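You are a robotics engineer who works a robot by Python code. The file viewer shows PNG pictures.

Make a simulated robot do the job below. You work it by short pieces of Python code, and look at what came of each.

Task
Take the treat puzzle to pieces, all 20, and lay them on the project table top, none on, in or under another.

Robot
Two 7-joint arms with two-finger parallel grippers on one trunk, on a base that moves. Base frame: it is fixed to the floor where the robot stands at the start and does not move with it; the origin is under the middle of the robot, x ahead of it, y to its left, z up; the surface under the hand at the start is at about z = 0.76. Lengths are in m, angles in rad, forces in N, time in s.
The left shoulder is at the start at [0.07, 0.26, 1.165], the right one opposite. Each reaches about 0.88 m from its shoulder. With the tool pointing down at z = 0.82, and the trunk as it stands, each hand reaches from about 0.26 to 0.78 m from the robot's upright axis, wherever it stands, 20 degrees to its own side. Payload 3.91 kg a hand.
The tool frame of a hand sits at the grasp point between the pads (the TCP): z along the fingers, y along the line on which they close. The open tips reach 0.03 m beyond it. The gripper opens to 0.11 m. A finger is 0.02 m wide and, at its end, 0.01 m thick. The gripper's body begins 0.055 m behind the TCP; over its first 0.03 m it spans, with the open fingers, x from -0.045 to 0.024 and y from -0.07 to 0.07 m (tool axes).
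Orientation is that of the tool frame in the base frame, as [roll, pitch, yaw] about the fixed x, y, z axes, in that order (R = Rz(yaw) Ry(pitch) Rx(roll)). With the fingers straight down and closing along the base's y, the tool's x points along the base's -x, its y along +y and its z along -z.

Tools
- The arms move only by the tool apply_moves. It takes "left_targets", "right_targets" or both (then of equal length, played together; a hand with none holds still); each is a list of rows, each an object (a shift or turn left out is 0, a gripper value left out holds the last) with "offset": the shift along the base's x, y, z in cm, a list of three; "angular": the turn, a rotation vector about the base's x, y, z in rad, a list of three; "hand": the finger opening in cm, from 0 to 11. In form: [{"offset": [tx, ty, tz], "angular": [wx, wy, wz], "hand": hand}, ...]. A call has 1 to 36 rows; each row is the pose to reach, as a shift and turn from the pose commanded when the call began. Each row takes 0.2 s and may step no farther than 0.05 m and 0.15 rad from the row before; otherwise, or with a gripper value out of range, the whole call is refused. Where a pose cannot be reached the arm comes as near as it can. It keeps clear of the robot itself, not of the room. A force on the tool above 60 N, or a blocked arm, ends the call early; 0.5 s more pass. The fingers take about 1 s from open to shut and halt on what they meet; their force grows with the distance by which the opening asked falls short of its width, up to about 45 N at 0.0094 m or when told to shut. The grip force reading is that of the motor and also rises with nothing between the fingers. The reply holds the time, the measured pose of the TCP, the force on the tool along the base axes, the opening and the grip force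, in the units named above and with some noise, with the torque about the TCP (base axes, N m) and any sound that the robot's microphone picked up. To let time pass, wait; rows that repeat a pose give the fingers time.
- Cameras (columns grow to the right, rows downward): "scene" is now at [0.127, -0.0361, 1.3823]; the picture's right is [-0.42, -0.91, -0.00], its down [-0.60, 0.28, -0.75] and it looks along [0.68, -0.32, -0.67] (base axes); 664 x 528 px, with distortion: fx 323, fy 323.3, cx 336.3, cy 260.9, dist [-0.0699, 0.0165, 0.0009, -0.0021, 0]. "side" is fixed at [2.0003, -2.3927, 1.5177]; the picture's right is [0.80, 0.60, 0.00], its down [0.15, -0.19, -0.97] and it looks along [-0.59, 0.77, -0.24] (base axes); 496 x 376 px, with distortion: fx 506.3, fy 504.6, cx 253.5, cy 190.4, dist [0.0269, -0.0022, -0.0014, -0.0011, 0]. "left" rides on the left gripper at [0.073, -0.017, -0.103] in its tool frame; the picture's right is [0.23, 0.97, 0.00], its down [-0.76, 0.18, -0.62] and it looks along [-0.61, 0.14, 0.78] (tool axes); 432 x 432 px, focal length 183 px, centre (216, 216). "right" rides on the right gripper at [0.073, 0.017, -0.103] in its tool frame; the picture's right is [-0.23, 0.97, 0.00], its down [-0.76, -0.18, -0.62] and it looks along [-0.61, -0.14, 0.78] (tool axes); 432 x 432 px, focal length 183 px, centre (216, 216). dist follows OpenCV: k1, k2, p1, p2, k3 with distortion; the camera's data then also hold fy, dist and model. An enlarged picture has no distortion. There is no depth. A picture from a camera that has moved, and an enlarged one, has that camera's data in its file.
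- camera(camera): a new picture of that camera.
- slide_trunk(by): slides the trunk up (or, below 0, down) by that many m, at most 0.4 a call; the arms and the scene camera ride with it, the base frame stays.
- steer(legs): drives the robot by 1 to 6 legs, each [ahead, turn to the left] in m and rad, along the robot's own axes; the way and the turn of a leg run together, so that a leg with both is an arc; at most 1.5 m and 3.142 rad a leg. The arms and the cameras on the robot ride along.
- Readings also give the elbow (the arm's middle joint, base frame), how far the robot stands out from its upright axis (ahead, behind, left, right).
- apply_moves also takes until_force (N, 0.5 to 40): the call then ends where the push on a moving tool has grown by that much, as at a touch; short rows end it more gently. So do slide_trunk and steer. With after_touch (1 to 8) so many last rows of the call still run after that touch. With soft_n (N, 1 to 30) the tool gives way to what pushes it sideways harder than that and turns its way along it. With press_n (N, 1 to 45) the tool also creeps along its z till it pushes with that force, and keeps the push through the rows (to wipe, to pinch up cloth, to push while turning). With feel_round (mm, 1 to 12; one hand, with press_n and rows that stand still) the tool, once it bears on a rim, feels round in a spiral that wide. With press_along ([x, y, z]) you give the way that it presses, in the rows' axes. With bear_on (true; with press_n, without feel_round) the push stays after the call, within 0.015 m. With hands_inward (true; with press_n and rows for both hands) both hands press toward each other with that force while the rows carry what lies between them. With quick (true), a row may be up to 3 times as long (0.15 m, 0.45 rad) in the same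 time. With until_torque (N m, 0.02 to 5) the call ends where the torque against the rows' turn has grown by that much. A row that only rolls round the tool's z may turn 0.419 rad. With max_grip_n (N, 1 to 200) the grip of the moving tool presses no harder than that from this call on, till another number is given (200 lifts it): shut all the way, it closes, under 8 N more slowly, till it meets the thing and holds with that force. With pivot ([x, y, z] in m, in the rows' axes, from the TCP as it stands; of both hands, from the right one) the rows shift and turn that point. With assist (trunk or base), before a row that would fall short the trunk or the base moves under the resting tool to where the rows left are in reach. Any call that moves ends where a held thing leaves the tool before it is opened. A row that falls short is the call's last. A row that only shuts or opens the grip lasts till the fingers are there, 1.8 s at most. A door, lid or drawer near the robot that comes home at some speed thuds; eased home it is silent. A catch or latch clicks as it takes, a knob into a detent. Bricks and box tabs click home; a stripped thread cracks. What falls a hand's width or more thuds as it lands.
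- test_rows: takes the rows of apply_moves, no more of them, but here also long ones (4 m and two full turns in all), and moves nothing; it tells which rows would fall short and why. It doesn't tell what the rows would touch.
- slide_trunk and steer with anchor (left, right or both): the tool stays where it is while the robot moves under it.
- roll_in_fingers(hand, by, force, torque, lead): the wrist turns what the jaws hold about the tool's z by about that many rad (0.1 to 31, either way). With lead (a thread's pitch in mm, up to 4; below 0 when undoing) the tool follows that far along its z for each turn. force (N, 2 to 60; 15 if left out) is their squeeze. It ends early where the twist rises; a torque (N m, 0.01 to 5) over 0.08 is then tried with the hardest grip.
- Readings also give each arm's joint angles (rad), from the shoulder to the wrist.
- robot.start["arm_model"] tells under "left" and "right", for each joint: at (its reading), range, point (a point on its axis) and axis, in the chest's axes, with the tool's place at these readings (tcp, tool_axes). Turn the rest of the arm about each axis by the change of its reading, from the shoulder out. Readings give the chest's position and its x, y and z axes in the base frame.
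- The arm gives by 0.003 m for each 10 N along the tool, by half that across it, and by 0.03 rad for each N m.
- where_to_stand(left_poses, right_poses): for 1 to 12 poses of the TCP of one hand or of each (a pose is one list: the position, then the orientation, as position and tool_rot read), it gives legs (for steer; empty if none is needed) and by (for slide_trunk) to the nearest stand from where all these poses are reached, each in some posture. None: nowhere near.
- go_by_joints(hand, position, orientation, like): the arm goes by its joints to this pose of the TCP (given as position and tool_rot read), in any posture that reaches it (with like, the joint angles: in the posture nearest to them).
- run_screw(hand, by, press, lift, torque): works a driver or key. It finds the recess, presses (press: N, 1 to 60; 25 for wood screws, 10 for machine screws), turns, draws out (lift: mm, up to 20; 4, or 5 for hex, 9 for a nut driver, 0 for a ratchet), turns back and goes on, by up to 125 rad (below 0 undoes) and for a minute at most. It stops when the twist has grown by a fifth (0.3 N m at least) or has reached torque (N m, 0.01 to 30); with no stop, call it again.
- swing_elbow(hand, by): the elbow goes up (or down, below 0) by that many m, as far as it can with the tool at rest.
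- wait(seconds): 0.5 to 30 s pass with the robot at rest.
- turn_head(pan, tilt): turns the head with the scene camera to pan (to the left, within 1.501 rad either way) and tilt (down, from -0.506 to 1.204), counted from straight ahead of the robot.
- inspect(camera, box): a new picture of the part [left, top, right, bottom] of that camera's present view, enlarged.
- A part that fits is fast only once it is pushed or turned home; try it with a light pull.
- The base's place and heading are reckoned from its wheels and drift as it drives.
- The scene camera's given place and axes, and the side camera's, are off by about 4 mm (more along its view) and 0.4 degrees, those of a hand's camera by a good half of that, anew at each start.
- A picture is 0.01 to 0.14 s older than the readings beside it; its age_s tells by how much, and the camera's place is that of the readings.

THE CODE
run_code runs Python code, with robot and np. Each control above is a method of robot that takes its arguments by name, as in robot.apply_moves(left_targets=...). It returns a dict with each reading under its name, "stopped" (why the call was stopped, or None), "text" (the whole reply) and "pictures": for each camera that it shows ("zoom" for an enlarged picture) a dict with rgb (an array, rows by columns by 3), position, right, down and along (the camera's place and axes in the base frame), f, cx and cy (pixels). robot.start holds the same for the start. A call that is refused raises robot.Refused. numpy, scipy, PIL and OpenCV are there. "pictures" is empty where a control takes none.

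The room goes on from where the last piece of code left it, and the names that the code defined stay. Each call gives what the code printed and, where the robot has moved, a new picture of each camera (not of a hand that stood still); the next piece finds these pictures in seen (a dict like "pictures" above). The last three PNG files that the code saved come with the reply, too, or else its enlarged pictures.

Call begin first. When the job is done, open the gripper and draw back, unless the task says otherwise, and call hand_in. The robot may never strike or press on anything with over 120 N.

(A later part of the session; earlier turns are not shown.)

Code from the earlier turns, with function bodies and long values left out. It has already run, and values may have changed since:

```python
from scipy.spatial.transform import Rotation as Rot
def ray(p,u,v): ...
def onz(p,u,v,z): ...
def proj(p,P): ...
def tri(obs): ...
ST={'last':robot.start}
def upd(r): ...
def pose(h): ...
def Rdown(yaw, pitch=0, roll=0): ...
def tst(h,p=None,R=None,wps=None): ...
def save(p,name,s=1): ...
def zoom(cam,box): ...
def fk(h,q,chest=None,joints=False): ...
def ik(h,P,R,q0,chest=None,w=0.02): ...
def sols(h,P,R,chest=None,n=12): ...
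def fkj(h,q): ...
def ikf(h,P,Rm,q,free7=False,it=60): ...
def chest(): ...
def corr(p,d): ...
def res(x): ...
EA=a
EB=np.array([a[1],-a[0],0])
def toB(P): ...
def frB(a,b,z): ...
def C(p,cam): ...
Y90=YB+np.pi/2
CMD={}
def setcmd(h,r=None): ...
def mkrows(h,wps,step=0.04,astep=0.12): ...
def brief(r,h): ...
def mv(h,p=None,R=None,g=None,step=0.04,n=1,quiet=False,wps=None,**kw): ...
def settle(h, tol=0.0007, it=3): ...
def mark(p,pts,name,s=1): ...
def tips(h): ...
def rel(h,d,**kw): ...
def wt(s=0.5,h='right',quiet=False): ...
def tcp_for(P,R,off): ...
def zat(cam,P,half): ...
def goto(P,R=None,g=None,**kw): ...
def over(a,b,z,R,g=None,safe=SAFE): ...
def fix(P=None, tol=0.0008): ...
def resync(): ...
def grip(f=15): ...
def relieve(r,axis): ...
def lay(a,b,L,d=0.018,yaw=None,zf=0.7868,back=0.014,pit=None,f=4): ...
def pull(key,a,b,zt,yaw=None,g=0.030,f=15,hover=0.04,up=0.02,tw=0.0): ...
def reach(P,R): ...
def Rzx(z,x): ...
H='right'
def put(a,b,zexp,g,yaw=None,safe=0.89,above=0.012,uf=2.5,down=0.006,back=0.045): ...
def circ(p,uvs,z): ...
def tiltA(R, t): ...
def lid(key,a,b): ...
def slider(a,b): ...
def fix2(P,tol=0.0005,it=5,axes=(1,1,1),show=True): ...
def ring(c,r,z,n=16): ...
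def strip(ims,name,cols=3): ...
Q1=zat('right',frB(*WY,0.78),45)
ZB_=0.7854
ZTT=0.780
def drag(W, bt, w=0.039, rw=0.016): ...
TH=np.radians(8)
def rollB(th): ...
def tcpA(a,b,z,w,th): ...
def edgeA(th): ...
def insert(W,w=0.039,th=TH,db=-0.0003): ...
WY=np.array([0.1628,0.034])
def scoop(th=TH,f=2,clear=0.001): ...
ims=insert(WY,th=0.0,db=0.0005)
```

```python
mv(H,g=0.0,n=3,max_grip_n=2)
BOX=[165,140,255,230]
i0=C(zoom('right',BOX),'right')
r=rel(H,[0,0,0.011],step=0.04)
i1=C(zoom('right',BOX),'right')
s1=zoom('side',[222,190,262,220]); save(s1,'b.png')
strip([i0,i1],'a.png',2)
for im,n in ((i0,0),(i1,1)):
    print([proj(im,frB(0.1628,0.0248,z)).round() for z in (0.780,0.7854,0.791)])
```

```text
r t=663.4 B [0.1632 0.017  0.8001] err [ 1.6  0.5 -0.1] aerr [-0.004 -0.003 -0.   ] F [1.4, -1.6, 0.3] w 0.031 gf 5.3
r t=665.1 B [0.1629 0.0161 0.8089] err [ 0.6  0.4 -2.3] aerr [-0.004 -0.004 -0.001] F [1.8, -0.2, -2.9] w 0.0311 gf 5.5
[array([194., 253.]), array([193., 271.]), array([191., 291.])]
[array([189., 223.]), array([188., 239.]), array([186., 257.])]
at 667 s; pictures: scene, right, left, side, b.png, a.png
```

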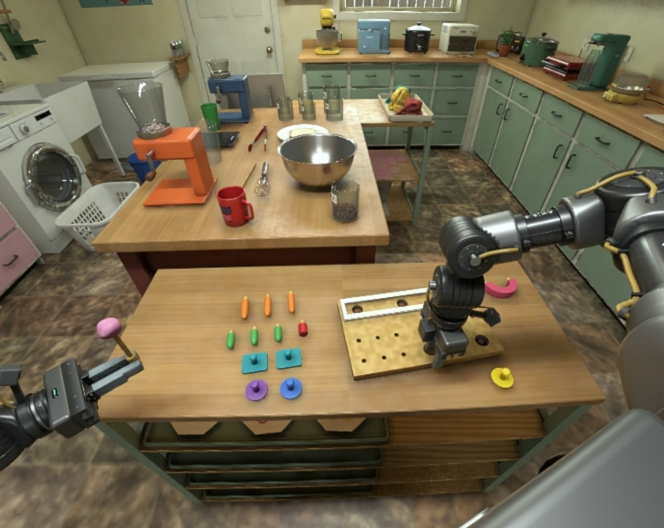

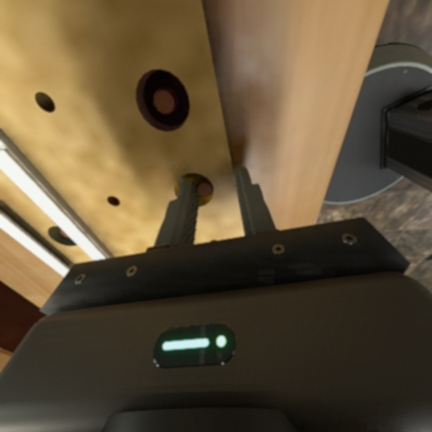

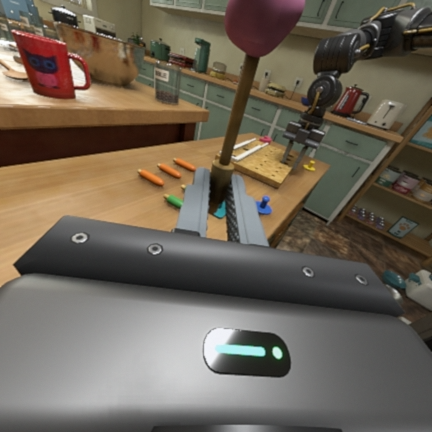

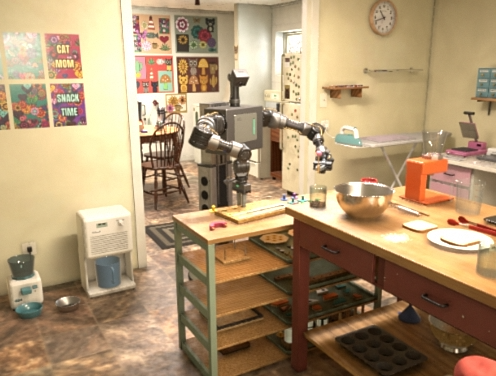

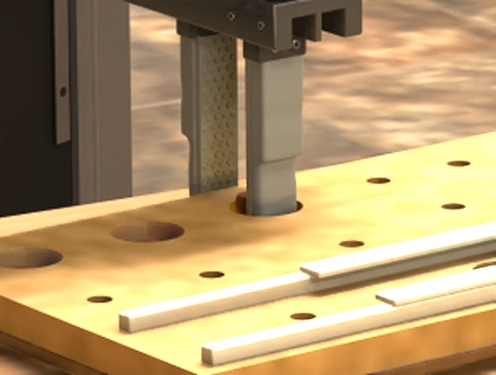

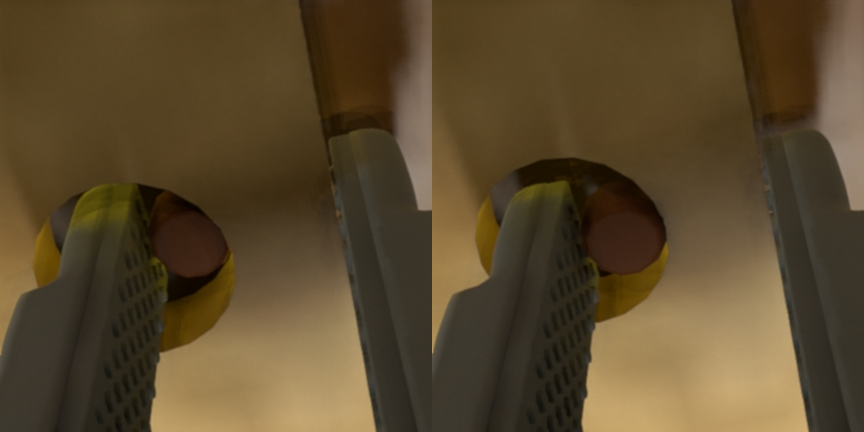

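```python
dz=0.8175-CMD[H][0][2]
r=rel(H,[0,0,dz],step=0.04); wt(1)
i1=C(zoom('right',BOX),'right')
s1=zoom('side',[222,190,262,220])
```

```text
r t=669.6 B [0.1625 0.0181 0.818 ] err [ 2.4 -0.5  0.5] aerr [-0.006 -0.006 -0.   ] F [4.3, -1.7, 1.4] w 0.0245 gf 1.9
r t=671.0 B [0.1627 0.0178 0.8182] err [ 2.2 -0.2  0.7] aerr [-0.004 -0.009 -0.   ] F [3.1, -0.7, 1.7] w 0.0245 gf 2.3
at 673 s; pictures: scene, right, left, side, 761_zoom.png, 762_zoom.png
```

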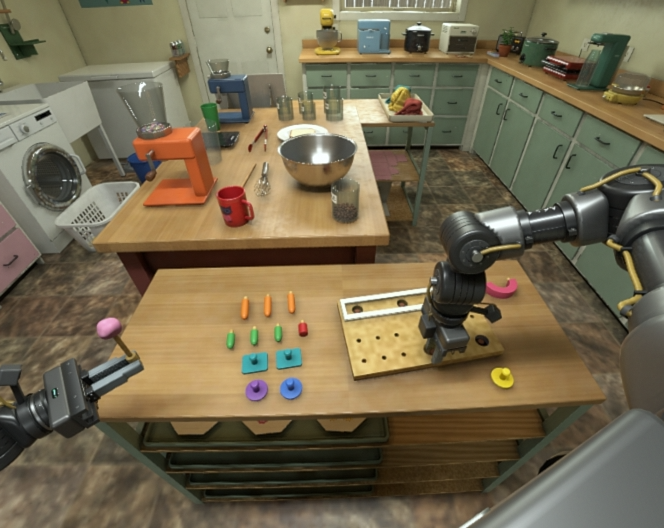

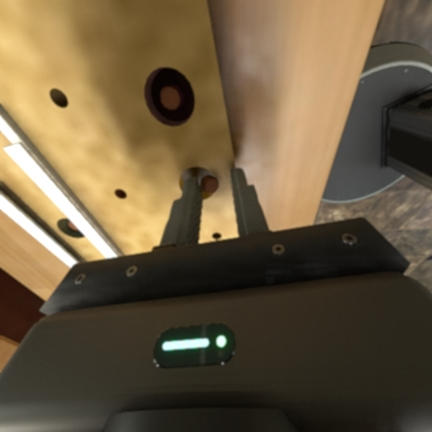

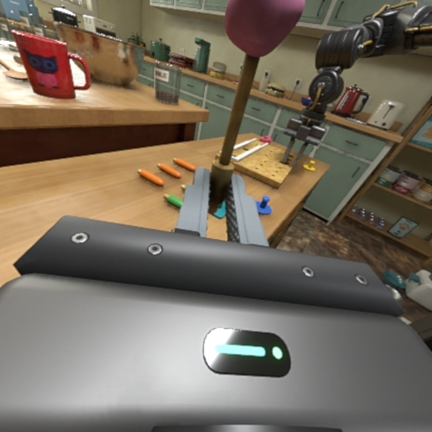

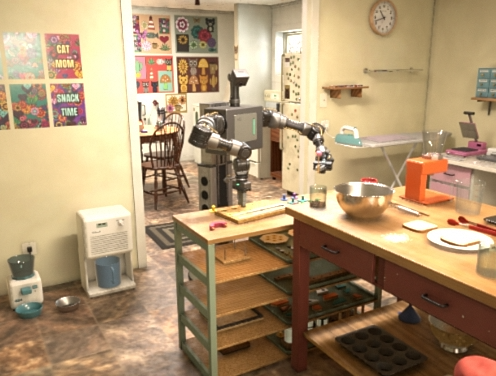

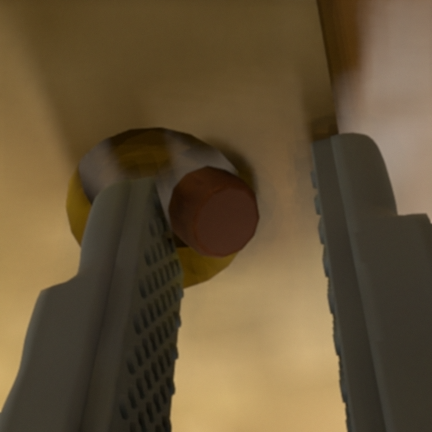

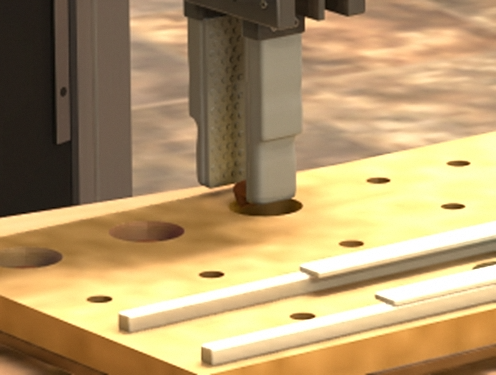

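```python
r=rel(H,[0,0,0.0016],step=0.04); wt(1)
i1=C(zoom('right',BOX),'right')
s1=zoom('side',[222,190,262,220])
```

```text
r t=675.3 B [0.1635 0.0182 0.8191] err [2.8 0.4 0. ] aerr [-0.004 -0.009 -0.   ] F [4.9, -0.7, 0.5] w 0.0245 gf 2.1
r t=676.7 B [0.1631 0.018  0.8193] err [2.5 0.1 0.2] aerr [-0.004 -0.009 -0.   ] F [4.1, -1.6, 1.9] w 0.0245 gf 2.1
at 678 s; pictures: scene, side, 766_zoom.png, 767_zoom.png
```

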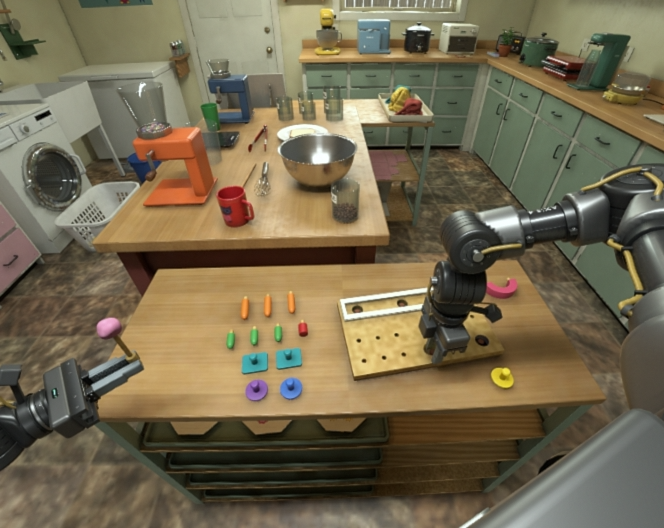

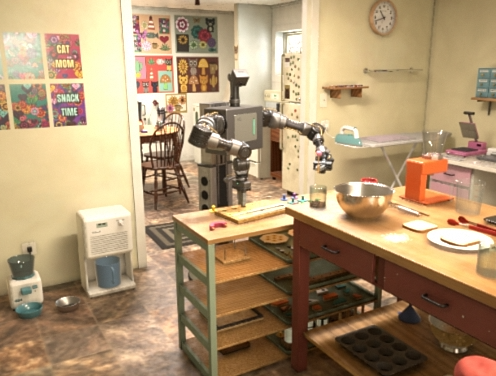

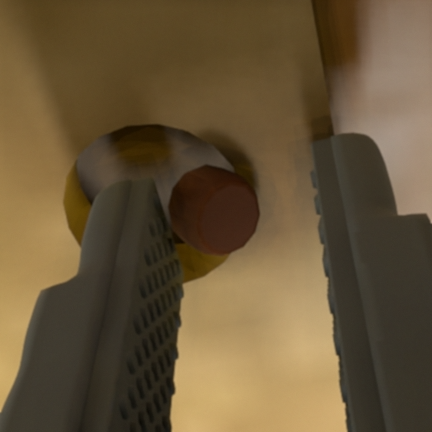

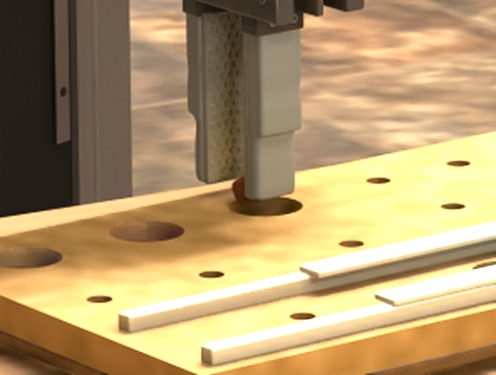

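```python
ims=[]
for i in range(6):
    r=rel(H,EB*0.0012,step=0.0004)
    ims.append(zoom('right',BOX))
    if r['right_grip_width']<0.0165: break
strip(ims,'a.png')
```

```text
r t=682.1 B [0.1625 0.0187 0.8183] err [ 1.8 -0.3 -0.8] aerr [-0.003 -0.003  0.001] F [2.9, -0.9, 1.0] w 0.0238 gf 0.6
r t=683.8 B [0.1627 0.0186 0.8183] err [ 0.6  0.2 -0.8] aerr [-0.003 -0.003  0.001] F [1.8, -1.1, 1.1] w 0.0238 gf 1.4
r t=686.1 B [0.164  0.0213 0.8191] err [2.4 1.  0. ] aerr [-0.002 -0.008 -0.002] F [4.4, -0.4, 0.5] w 0.0175 gf 2.7
r t=687.8 B [0.1624 0.0222 0.8181] err [ 1.7 -0.4 -1. ] aerr [-0.002 -0.008 -0.002] F [2.6, -1.4, 1.9] w 0.0178 gf 1.9
r t=689.5 B [0.1624 0.0224 0.8179] err [ 0.8 -0.1 -1.2] aerr [ 0.    -0.006 -0.002] F [2.2, 0.0, -0.3] w 0.0175 gf 1.1
r t=691.8 B [0.1627 0.0233 0.8183] err [ 0.5  0.2 -0.8] aerr [ 0.    -0.006 -0.   ] F [0.5, 0.2, 0.1] w 0.0 gf 0.0
at 692 s; pictures: scene, right, side, a.png
```

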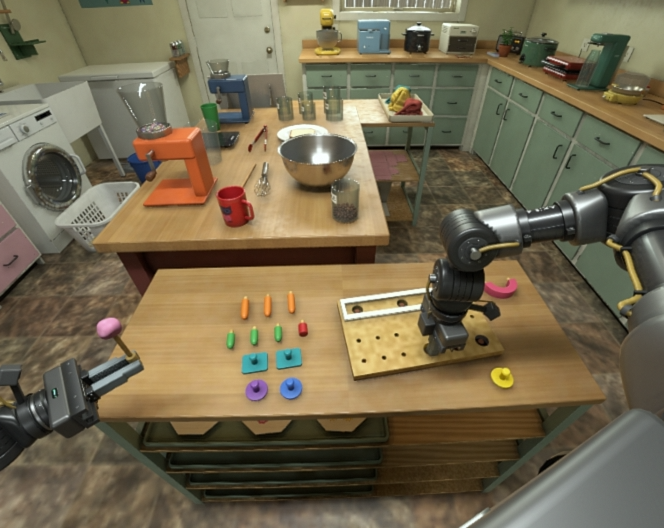

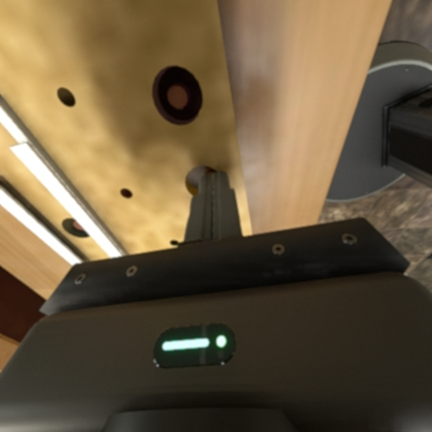

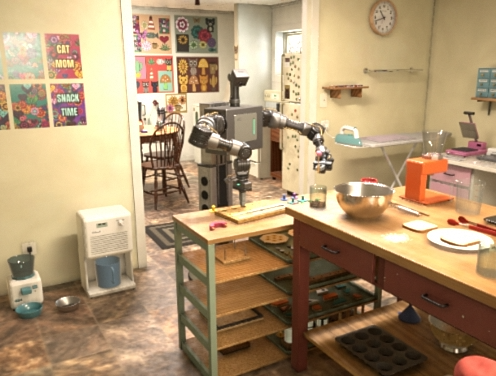

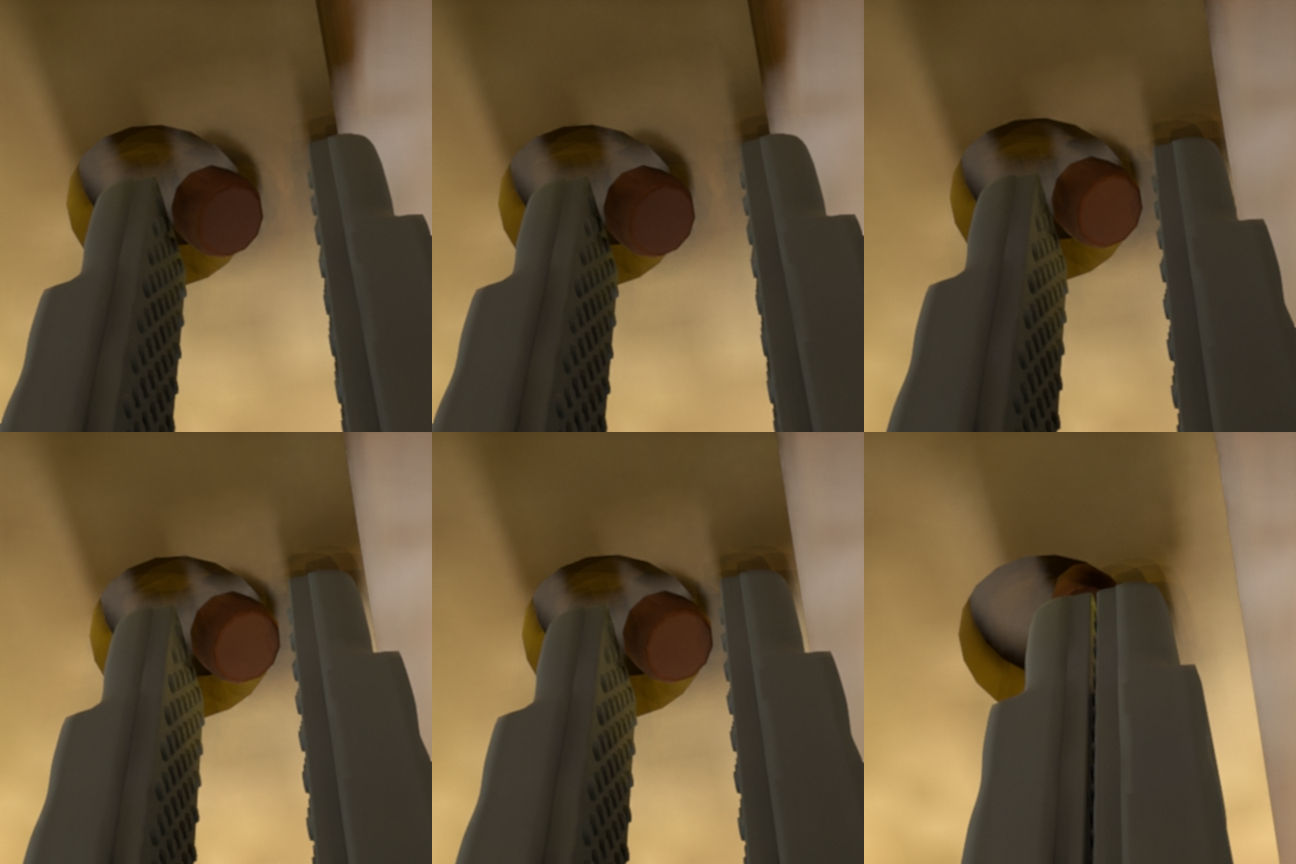

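```python
def catch(zt=0.8172,ax=None):
    ax=EB if ax is None else ax
    mv(H,g=0.0,n=3,max_grip_n=2)
    r=rel(H,[0,0,zt-CMD[H][0][2]],step=0.04)
    ims=[zoom('right',BOX)]
    for i in range(16):
        r=ST['last']; w=r['right_grip_width']; F=np.array(r['right_force'])@ax
        if w<0.006: print('lost'); break
        if w<0.0162: 
            mv(H,g=0.0,n=3,max_grip_n=5); break
        if F<4.0:
            mv(H,g=w-0.0036,n=3,max_grip_n=5)
        else:
            rel(H,ax*np.clip((F-2.5)/1800,0.0005,0.0014),n=3)
        if i%2: ims.append(zoom('right',BOX))
    ims.append(zoom('right',BOX))
    return ims
rel(H,[0,0,0.006],step=0.004,quiet=True)
mv(H,g=0.039,n=3,quiet=True)
ims=insert(WY,th=0.0,db=0.0005)
assert edgeA(0)[2]<0.7715
ims2=catch(); strip(ims2[-6:],'a.png',3)
```

```text
r t=697.6 B [0.1644 0.0163 0.8194] err [ 0.7  1.  -1. ] aerr [ 0.    -0.006 -0.   ] F [0.4, 0.2, -0.1] w 0.0389 gf 0.1
r t=704.1 B [0.1637 0.0163 0.8003] err [0.5 0.4 0. ] aerr [ 0.    -0.006 -0.   ] F [-0.8, -0.2, 0.6] w 0.0389 gf 0.0
   >> stopped in row 30 (right hand): the force on the tool changed by as much as was asked; the commanded pose now lies on the row's line, as far along as the tool got
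r t=704.6 B [0.1638 0.0164 0.8003] err [0.6 0.4 0. ] aerr [ 0.    -0.006 -0.   ] F [-0.3, -0.7, -0.6] w 0.0389 gf 0.1
A edge [0.1638 0.0358 0.7703]
r t=710.2 B [0.1638 0.0161 0.8004] err [0.4 0.5 0.1] aerr [ 0.001 -0.004 -0.   ] F [-2.8, 0.7, 0.0] w 0.0309 gf 4.6
r t=712.1 B [0.162  0.0162 0.8161] err [-0.  -1.3 -1.1] aerr [ 0.    -0.006 -0.   ] F [0.1, 1.1, 0.5] w 0.0201 gf 0.0
r t=714.1 B [0.1625 0.0166 0.8161] err [ 0.5 -0.9 -1.1] aerr [ 0.001 -0.004 -0.   ] F [-0.6, -0.3, -0.4] w 0.0163 gf 0.0
r t=715.2 B [0.163  0.0159 0.8165] err [-0.1 -0.2 -0.7] aerr [ 0.003 -0.005 -0.   ] F [0.8, 0.0, 0.4] w 0.0124 gf 0.1
r t=716.8 B [0.163  0.0162 0.8162] err [ 0.2 -0.3 -1. ] aerr [ 0.001 -0.004 -0.   ] F [-0.3, 0.8, 0.4] w 0.0 gf 0.0
at 717 s; pictures: scene, right, side, a.png
```

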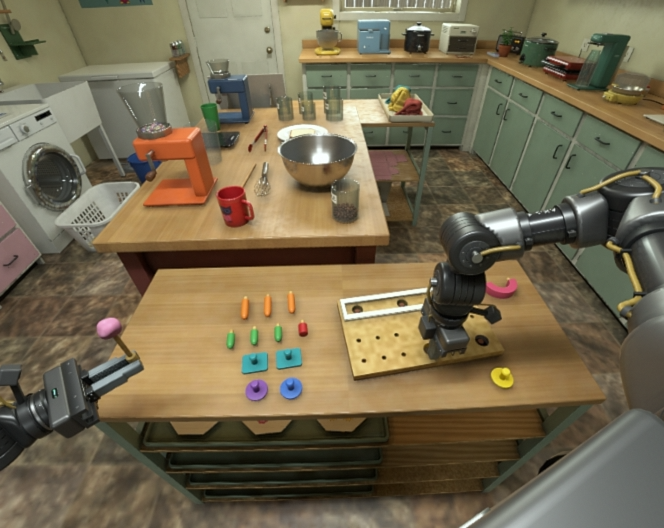

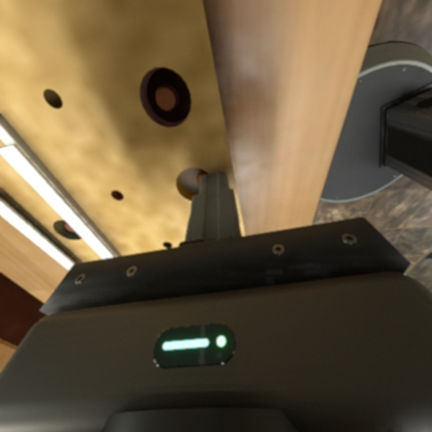

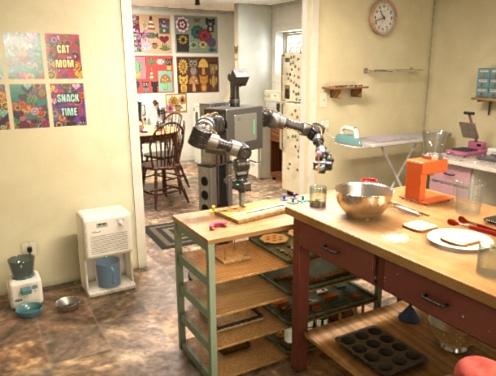

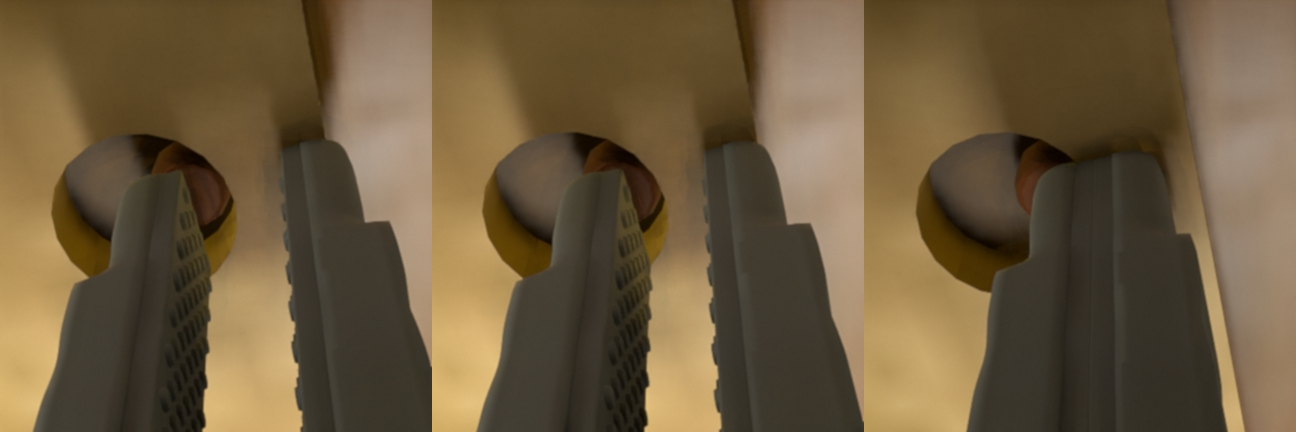

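```python
def Fax(ax): return float(np.array(ST['last']['right_force'])@ax)
def catch(zt=0.8175,ax=None,pre=0.0018,look=True):
    ax=EB if ax is None else ax
    rel(H,-ax*pre+[0,0,0.0003],n=2,quiet=True)
    mv(H,g=0.0,n=3,max_grip_n=2.3)
    for i in range(3):
        if Fax(ax)>3.3: break
        rel(H,-ax*0.0007,n=3)
    r=rel(H,[0,0,zt-CMD[H][0][2]],step=0.04); r=rel(H,[0,0,0],n=3)
    ims=[zoom('right',BOX)]
    for i in range(18):
        r=ST['last']; w=r['right_grip_width']; F=Fax(ax)
        if w<0.006: print('lost'); break
        if w<0.0162: 
            mv(H,g=0.0,n=3,max_grip_n=5); break
        if F<4.0:
            mv(H,g=w-0.0036,n=3,max_grip_n=5)
        else:
            rel(H,ax*np.clip((F-2.5)/1800,0.0005,0.0014),n=3)
        if i%2: ims.append(zoom('right',BOX))
    ims.append(zoom('right',BOX))
    return ims
rel(H,[0,0,0.006],step=0.004,quiet=True)
mv(H,g=0.040,n=3,quiet=True)
ims=insert(WY,w=0.040,th=0.0,db=0.0)
assert edgeA(0)[2]<0.7715
ims2=catch(); strip(ims2[-6:],'a.png',3)
```

```text
r t=723.2 B [0.1629 0.0142 0.8202] err [0.4 0.1 0.1] aerr [ 0.001 -0.004 -0.   ] F [0.0, -0.6, -0.2] w 0.04 gf 0.1
r t=730.0 B [0.1624 0.0151 0.7997] err [ 1.1 -0.6  0. ] aerr [ 0.001 -0.004 -0.   ] F [-0.1, -0.2, -0.8] w 0.04 gf 0.0
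   >> stopped in row 30 (right hand): the force on the tool changed by as much as was asked; the commanded pose now lies on the row's line, as far along as the tool got
r t=730.6 B [0.1624 0.0151 0.7997] err [ 1.1 -0.6  0. ] aerr [ 0.001 -0.004 -0.   ] F [-0.4, 0.7, 0.7] w 0.04 gf 0.1
A edge [0.1624 0.0351 0.7697]
r t=736.7 B [0.1632 0.0132 0.8009] err [1.2 0.2 0.9] aerr [-0.002 -0.01  -0.003] F [3.7, -1.8, 0.1] w 0.0348 gf 1.5
r t=738.7 B [0.1632 0.0128 0.8167] err [ 0.8  0.3 -0.8] aerr [-0.004 -0.004 -0.003] F [-0.3, -0.9, -0.1] w 0.019 gf 0.0
r t=739.8 B [0.1627 0.0136 0.8175] err [ 1.4 -0.4  0. ] aerr [-0.002 -0.004 -0.003] F [-0.6, 0.4, -0.2] w 0.0 gf 25.6
lost
at 740 s; pictures: scene, side, a.png
```

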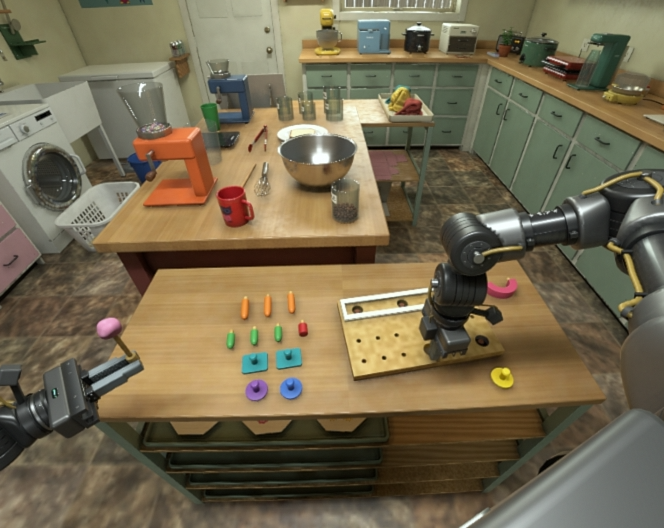

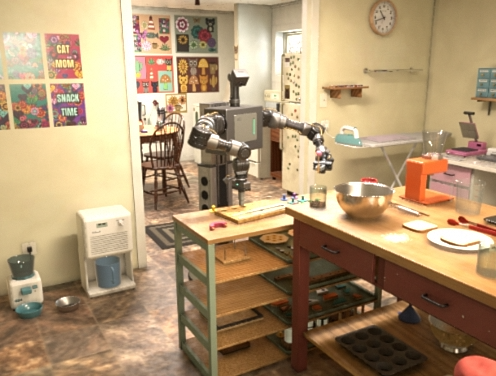

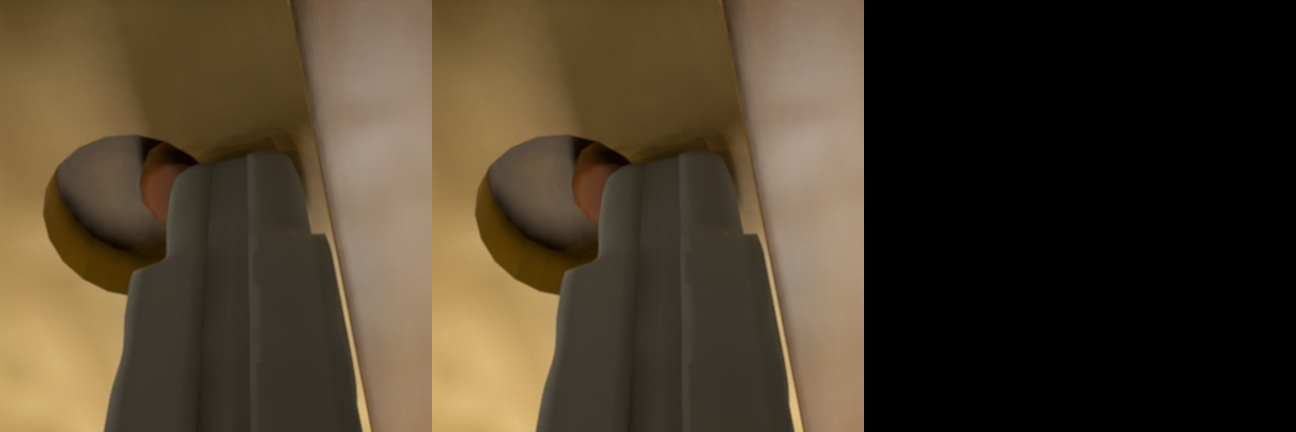

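```python
def brace(ax=None,f=3):
    ax=EB if ax is None else ax
    mv(H,g=0.0,n=3,max_grip_n=f)
    for i in range(4):
        F=Fax(ax); gf=ST['last']['right_grasp_force']
        if F<1.0: rel(H,-ax*0.0008,n=3)
        elif F>4.5 or gf<4: rel(H,ax*0.0007,n=4)
        else: break
def finish(ax=None):
    ax=EB if ax is None else ax
    ims=[zoom('right',BOX)]
    for i in range(18):
        r=ST['last']; w=r['right_grip_width']; F=Fax(ax)
        if w<0.006: print('lost'); break
        if w<0.0162: 
            mv(H,g=0.0,n=3,max_grip_n=5); break
        if F<4.0:
            mv(H,g=w-0.0036,n=3,max_grip_n=5)
        else:
            rel(H,ax*np.clip((F-2.5)/1800,0.0005,0.0014),n=3)
        if i%2: ims.append(zoom('right',BOX))
    ims.append(zoom('right',BOX))
    return ims
rel(H,[0,0,0.006],step=0.004,quiet=True)
mv(H,g=0.039,n=3,quiet=True)
ims=insert(WY,w=0.039,th=0.0,db=0.0003)
assert edgeA(0)[2]<0.7715
brace()
i0=zoom('right',BOX)
r=rel(H,[0,0,0.010],step=0.005); wt()
i1=zoom('right',BOX); strip([i0,i1],'a.png',2)
```

```text
r t=745.6 B [0.1642 0.0145 0.8183] err [ 0.7  1.2 -1.8] aerr [-0.002 -0.004 -0.003] F [-0.4, 0.1, 0.3] w 0.039 gf 0.0
r t=752.3 B [0.1638 0.015  0.7999] err [1.1 0.7 0.8] aerr [-0.002 -0.004 -0.003] F [-0.4, -0.1, 1.0] w 0.039 gf 0.0
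A edge [0.1638 0.0345 0.7699]
r t=757.9 B [0.1639 0.0155 0.8001] err [1.6 0.7 1. ] aerr [-0.002 -0.004 -0.001] F [0.6, -0.8, 0.9] w 0.0311 gf 4.5
r t=759.0 B [0.1639 0.0154 0.8001] err [2.3 0.5 1. ] aerr [-0.002 -0.004 -0.003] F [1.6, -1.5, 3.4] w 0.0311 gf 4.1
r t=760.9 B [0.164  0.0154 0.8087] err [ 2.3  0.6 -0.4] aerr [-0.002 -0.005 -0.004] F [1.0, -1.0, -3.9] w 0.0311 gf 4.8
r t=761.8 B [0.1641 0.0153 0.809 ] err [ 2.3  0.7 -0.1] aerr [-0.002 -0.005 -0.002] F [1.9, -1.2, -3.4] w 0.0311 gf 4.6
at 763 s; pictures: scene, right, left, side, a.png
```

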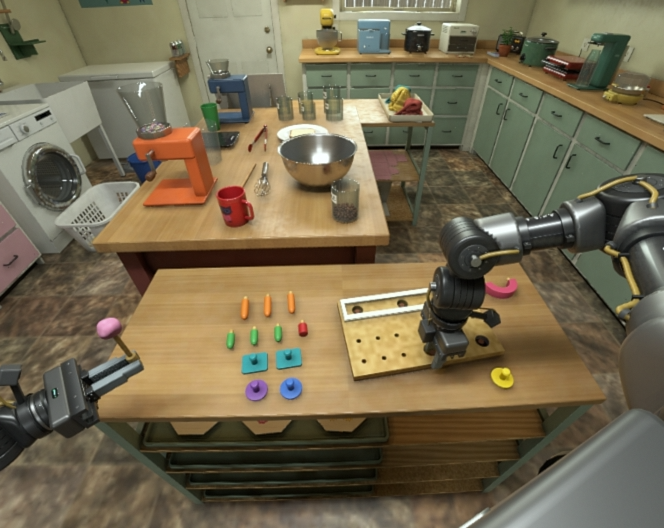

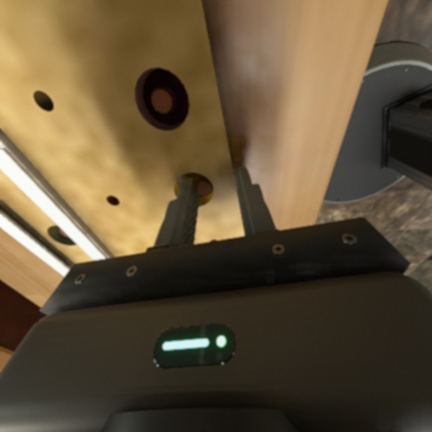

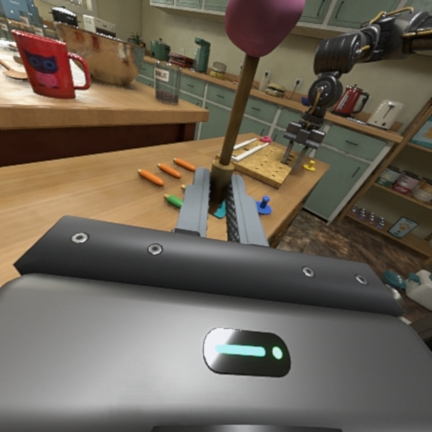

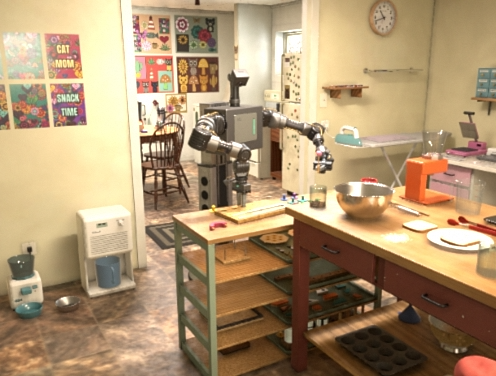

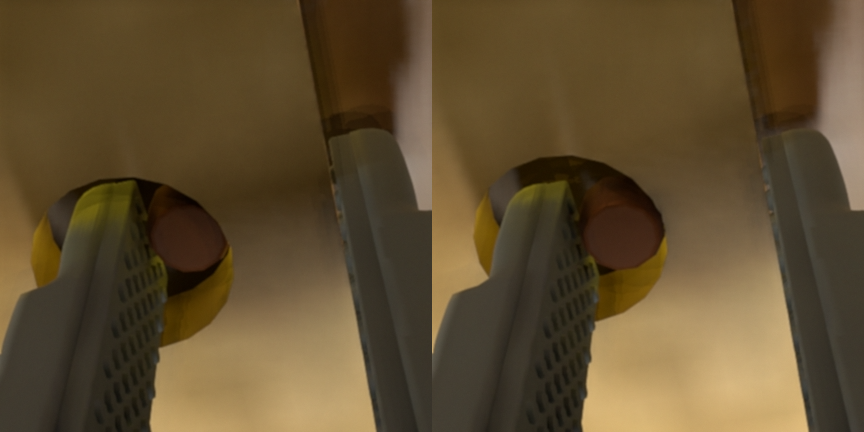

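```python
r=rel(H,[0,0,0.8172-CMD[H][0][2]],step=0.04); wt()
ims2=finish(); strip(ims2[-6:],'a.png',3)
```

```text
r t=765.8 B [0.1641 0.0159 0.8173] err [2.8 0.5 0.1] aerr [ 0.    -0.004 -0.001] F [5.2, -1.6, 1.9] w 0.0275 gf 2.6
r t=766.8 B [0.1641 0.0159 0.8173] err [2.8 0.5 0.1] aerr [ 0.    -0.004 -0.001] F [5.5, -1.1, 1.9] w 0.0274 gf 2.4
r t=769.3 B [0.1633 0.0189 0.8195] err [ 4.1 -0.6  2.3] aerr [-0.005 -0.01  -0.002] F [7.2, -1.5, 1.6] w 0.0198 gf 3.3
r t=770.6 B [0.1633 0.0192 0.8192] err [ 3.1 -0.4  2. ] aerr [-0.004 -0.009 -0.002] F [5.8, -1.0, 1.8] w 0.0194 gf 2.5
r t=773.1 B [0.1634 0.0205 0.8187] err [ 3.  -0.3  1.5] aerr [-0.001 -0.01  -0.005] F [6.7, -2.3, 2.0] w 0.0152 gf 5.3
r t=773.8 B [0.1633 0.0204 0.8188] err [ 2.9 -0.3  1.6] aerr [-0.001 -0.01  -0.005] F [6.1, -1.9, 2.2] w 0.0152 gf 5.0
at 774 s; pictures: scene, right, left, side, a.png
```

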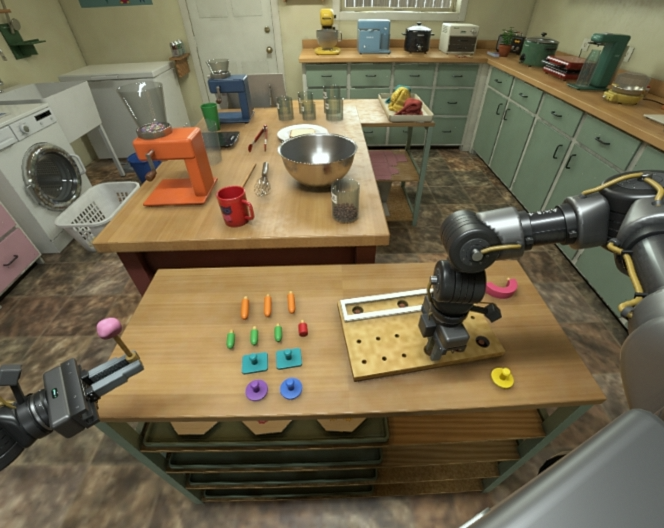

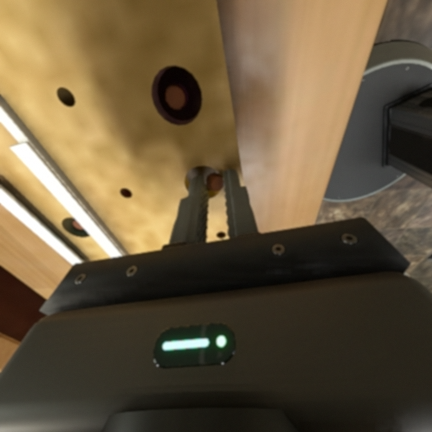

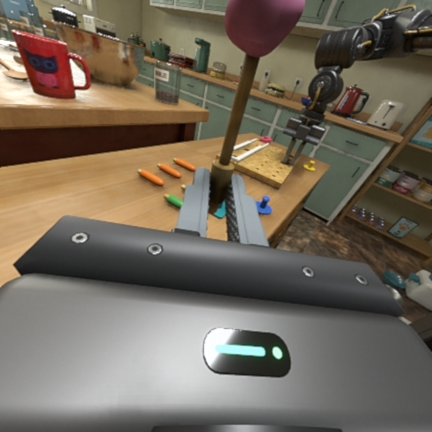

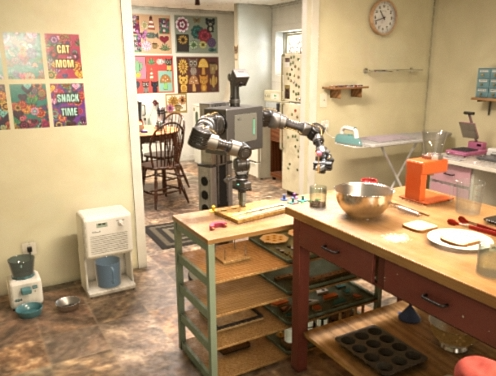

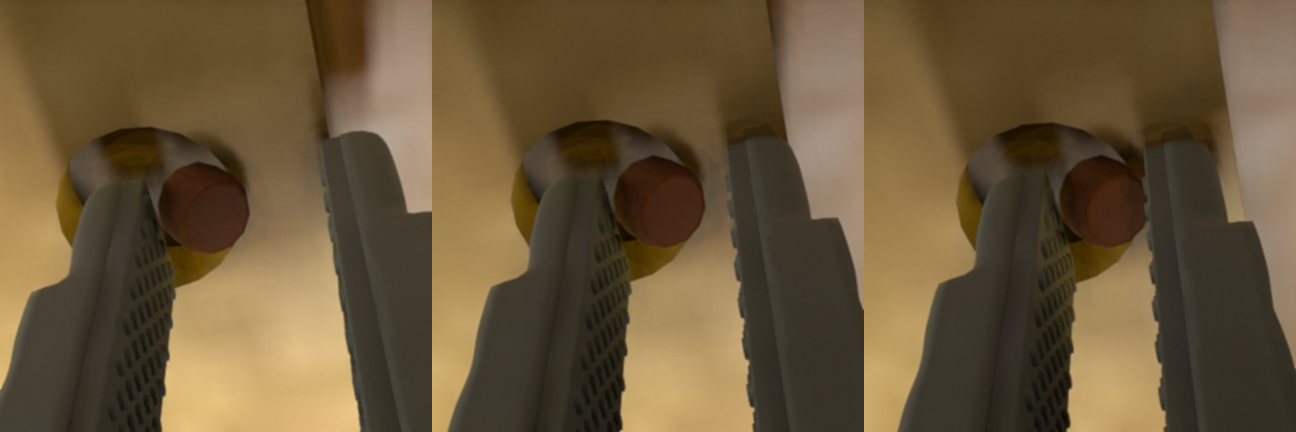

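```python
ims=[]
for i in range(4):
    rel(H,EB*0.0012,n=3); ims.append(zoom('right',BOX))
    if Fax(EB)<1.2: break
r=rel(H,[0,0,0.005],step=0.001); ims.append(zoom('right',BOX))
strip(ims,'a.png',3)
s1=zoom('side',[222,190,262,220]); save(s1,'b.png')
```

```text
r t=774.5 B [0.1634 0.0206 0.8188] err [2.  0.  1.6] aerr [-0.001 -0.008 -0.007] F [2.7, -1.6, 2.0] w 0.0153 gf 5.3
r t=775.2 B [0.1634 0.0209 0.8186] err [1.1 0.2 1.4] aerr [-0.002 -0.003 -0.003] F [2.0, -0.9, 0.3] w 0.0152 gf 5.0
r t=775.9 B [0.163  0.0211 0.8174] err [0.1 0.1 0.2] aerr [-0.002 -0.003 -0.003] F [0.6, -0.9, -1.0] w 0.0153 gf 4.9
r t=777.1 B [0.1634 0.0227 0.823 ] err [1.7 0.1 0.8] aerr [ 0.    -0.004 -0.003] F [0.8, 0.1, 0.6] w 0.0153 gf 5.0
at 777 s; pictures: scene, right, left, side, a.png, b.png
```

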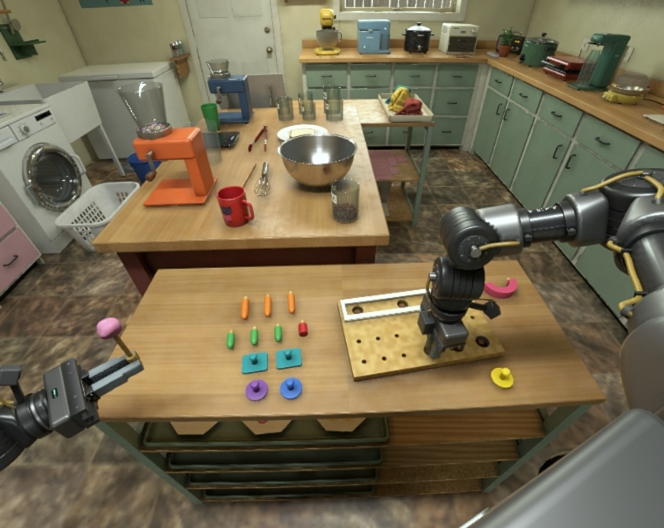

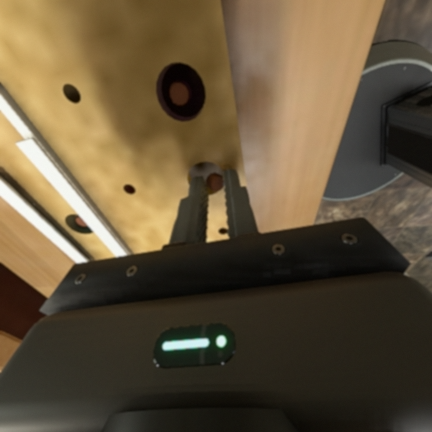

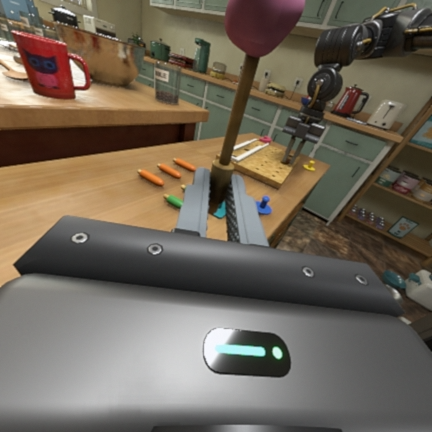

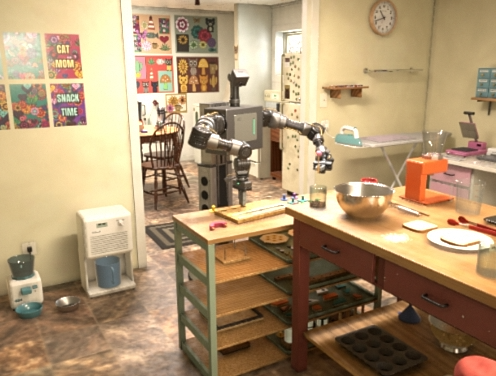

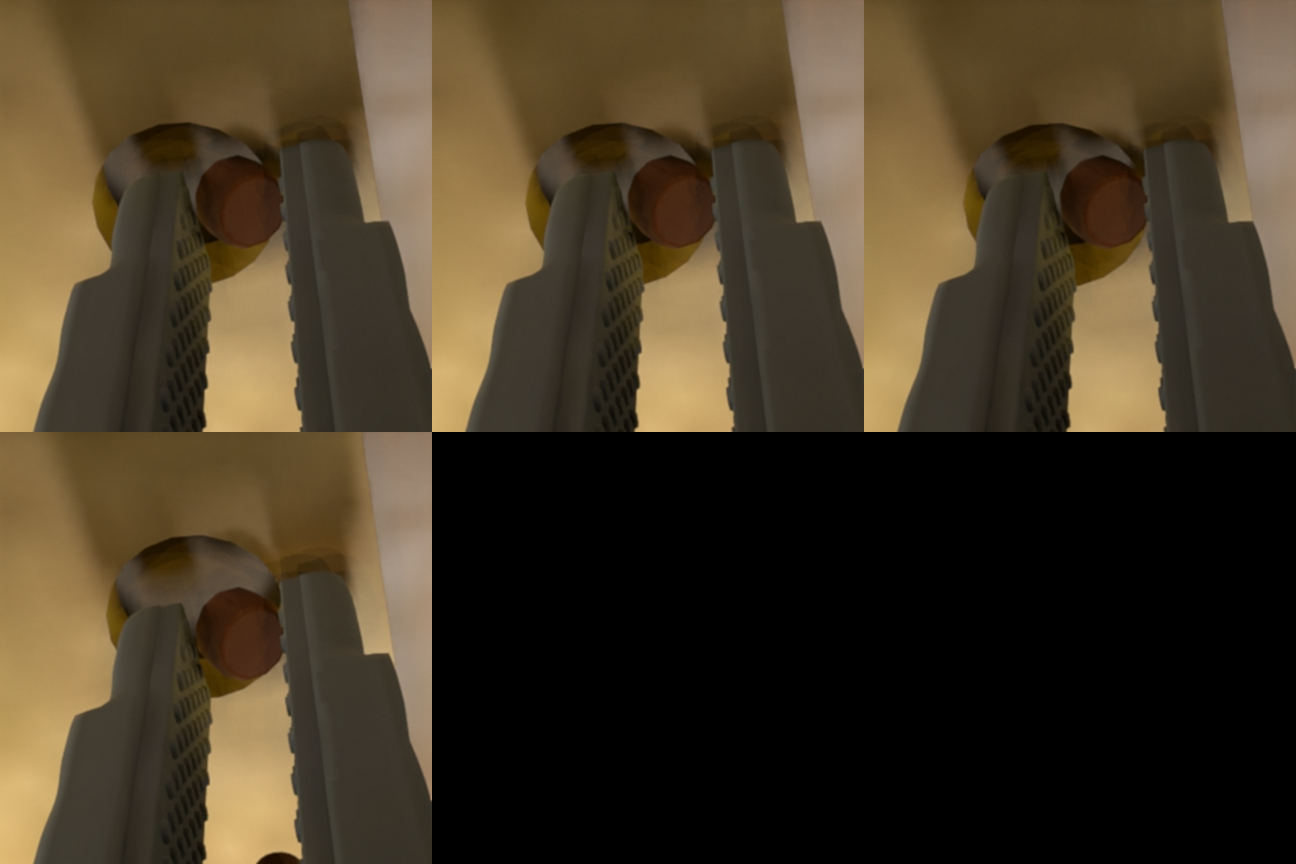

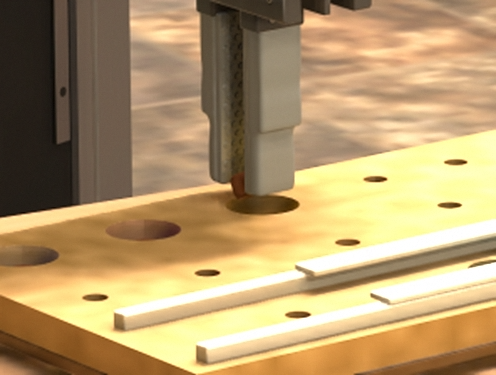

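```python
def puttreat(a,b):
    p=CMD[H][0]
    mv(H,wps=[dict(p=[p[0],p[1],0.845],step=0.01),dict(p=frB(a,b,0.845),step=0.02),dict(p=frB(a,b,0.805),step=0.01)],quiet=True); wt()
    r=rel(H,[0,0,-0.018],step=0.0007,until_force=1.8,quiet=True); r=wt()
    w=r[H+'_grip_width']
    mv(H,g=w+0.004,n=4,quiet=True); mv(H,g=0.028,n=3,quiet=True); wt(0.5,quiet=True)
    z=zoom('right',BOX)
    rel(H,[0,0,0.055],step=0.012,quiet=True)
    return z
z=puttreat(0.40,0.105); save(z,'a.png')
mv(H,frB(0.15,0.034,0.87),g=0.039,quiet=True); wt()
Q1=zat('right',frB(0.13,0.034,0.78),70); mark(Q1,ring(WY,0.016,ZB_)+ring((0.0995,0.034),0.016,ZB_),'b.png',1.5)
```

```text
r t=782.1 B [0.4008 0.1057 0.806 ] err [0.9 0.5 1. ] aerr [-0.002 -0.003 -0.003] F [-0.2, 0.2, -0.4] w 0.0153 gf 5.2
r t=785.5 B [0.4014 0.1053 0.7966] err [0.7 1.2 0. ] aerr [-0.002 -0.003 -0.003] F [-0.4, 0.3, 0.0] w 0.0153 gf 4.6
   >> stopped in row 14 (right hand): the force on the tool changed by as much as was asked; the commanded pose now lies on the row's line, as far along as the tool got
r t=786.0 B [0.4014 0.1054 0.7966] err [0.8 1.2 0. ] aerr [-0.002 -0.003 -0.003] F [-0.4, 0.2, 0.1] w 0.0153 gf 4.7
r t=792.6 B [0.1477 0.0342 0.8701] err [-0.4 -2.3  0.1] aerr [-0.001 -0.001 -0.003] F [0.0, 0.1, 0.2] w 0.0388 gf 0.0
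at 793 s; pictures: scene, right, left, side, a.png, b.png
```

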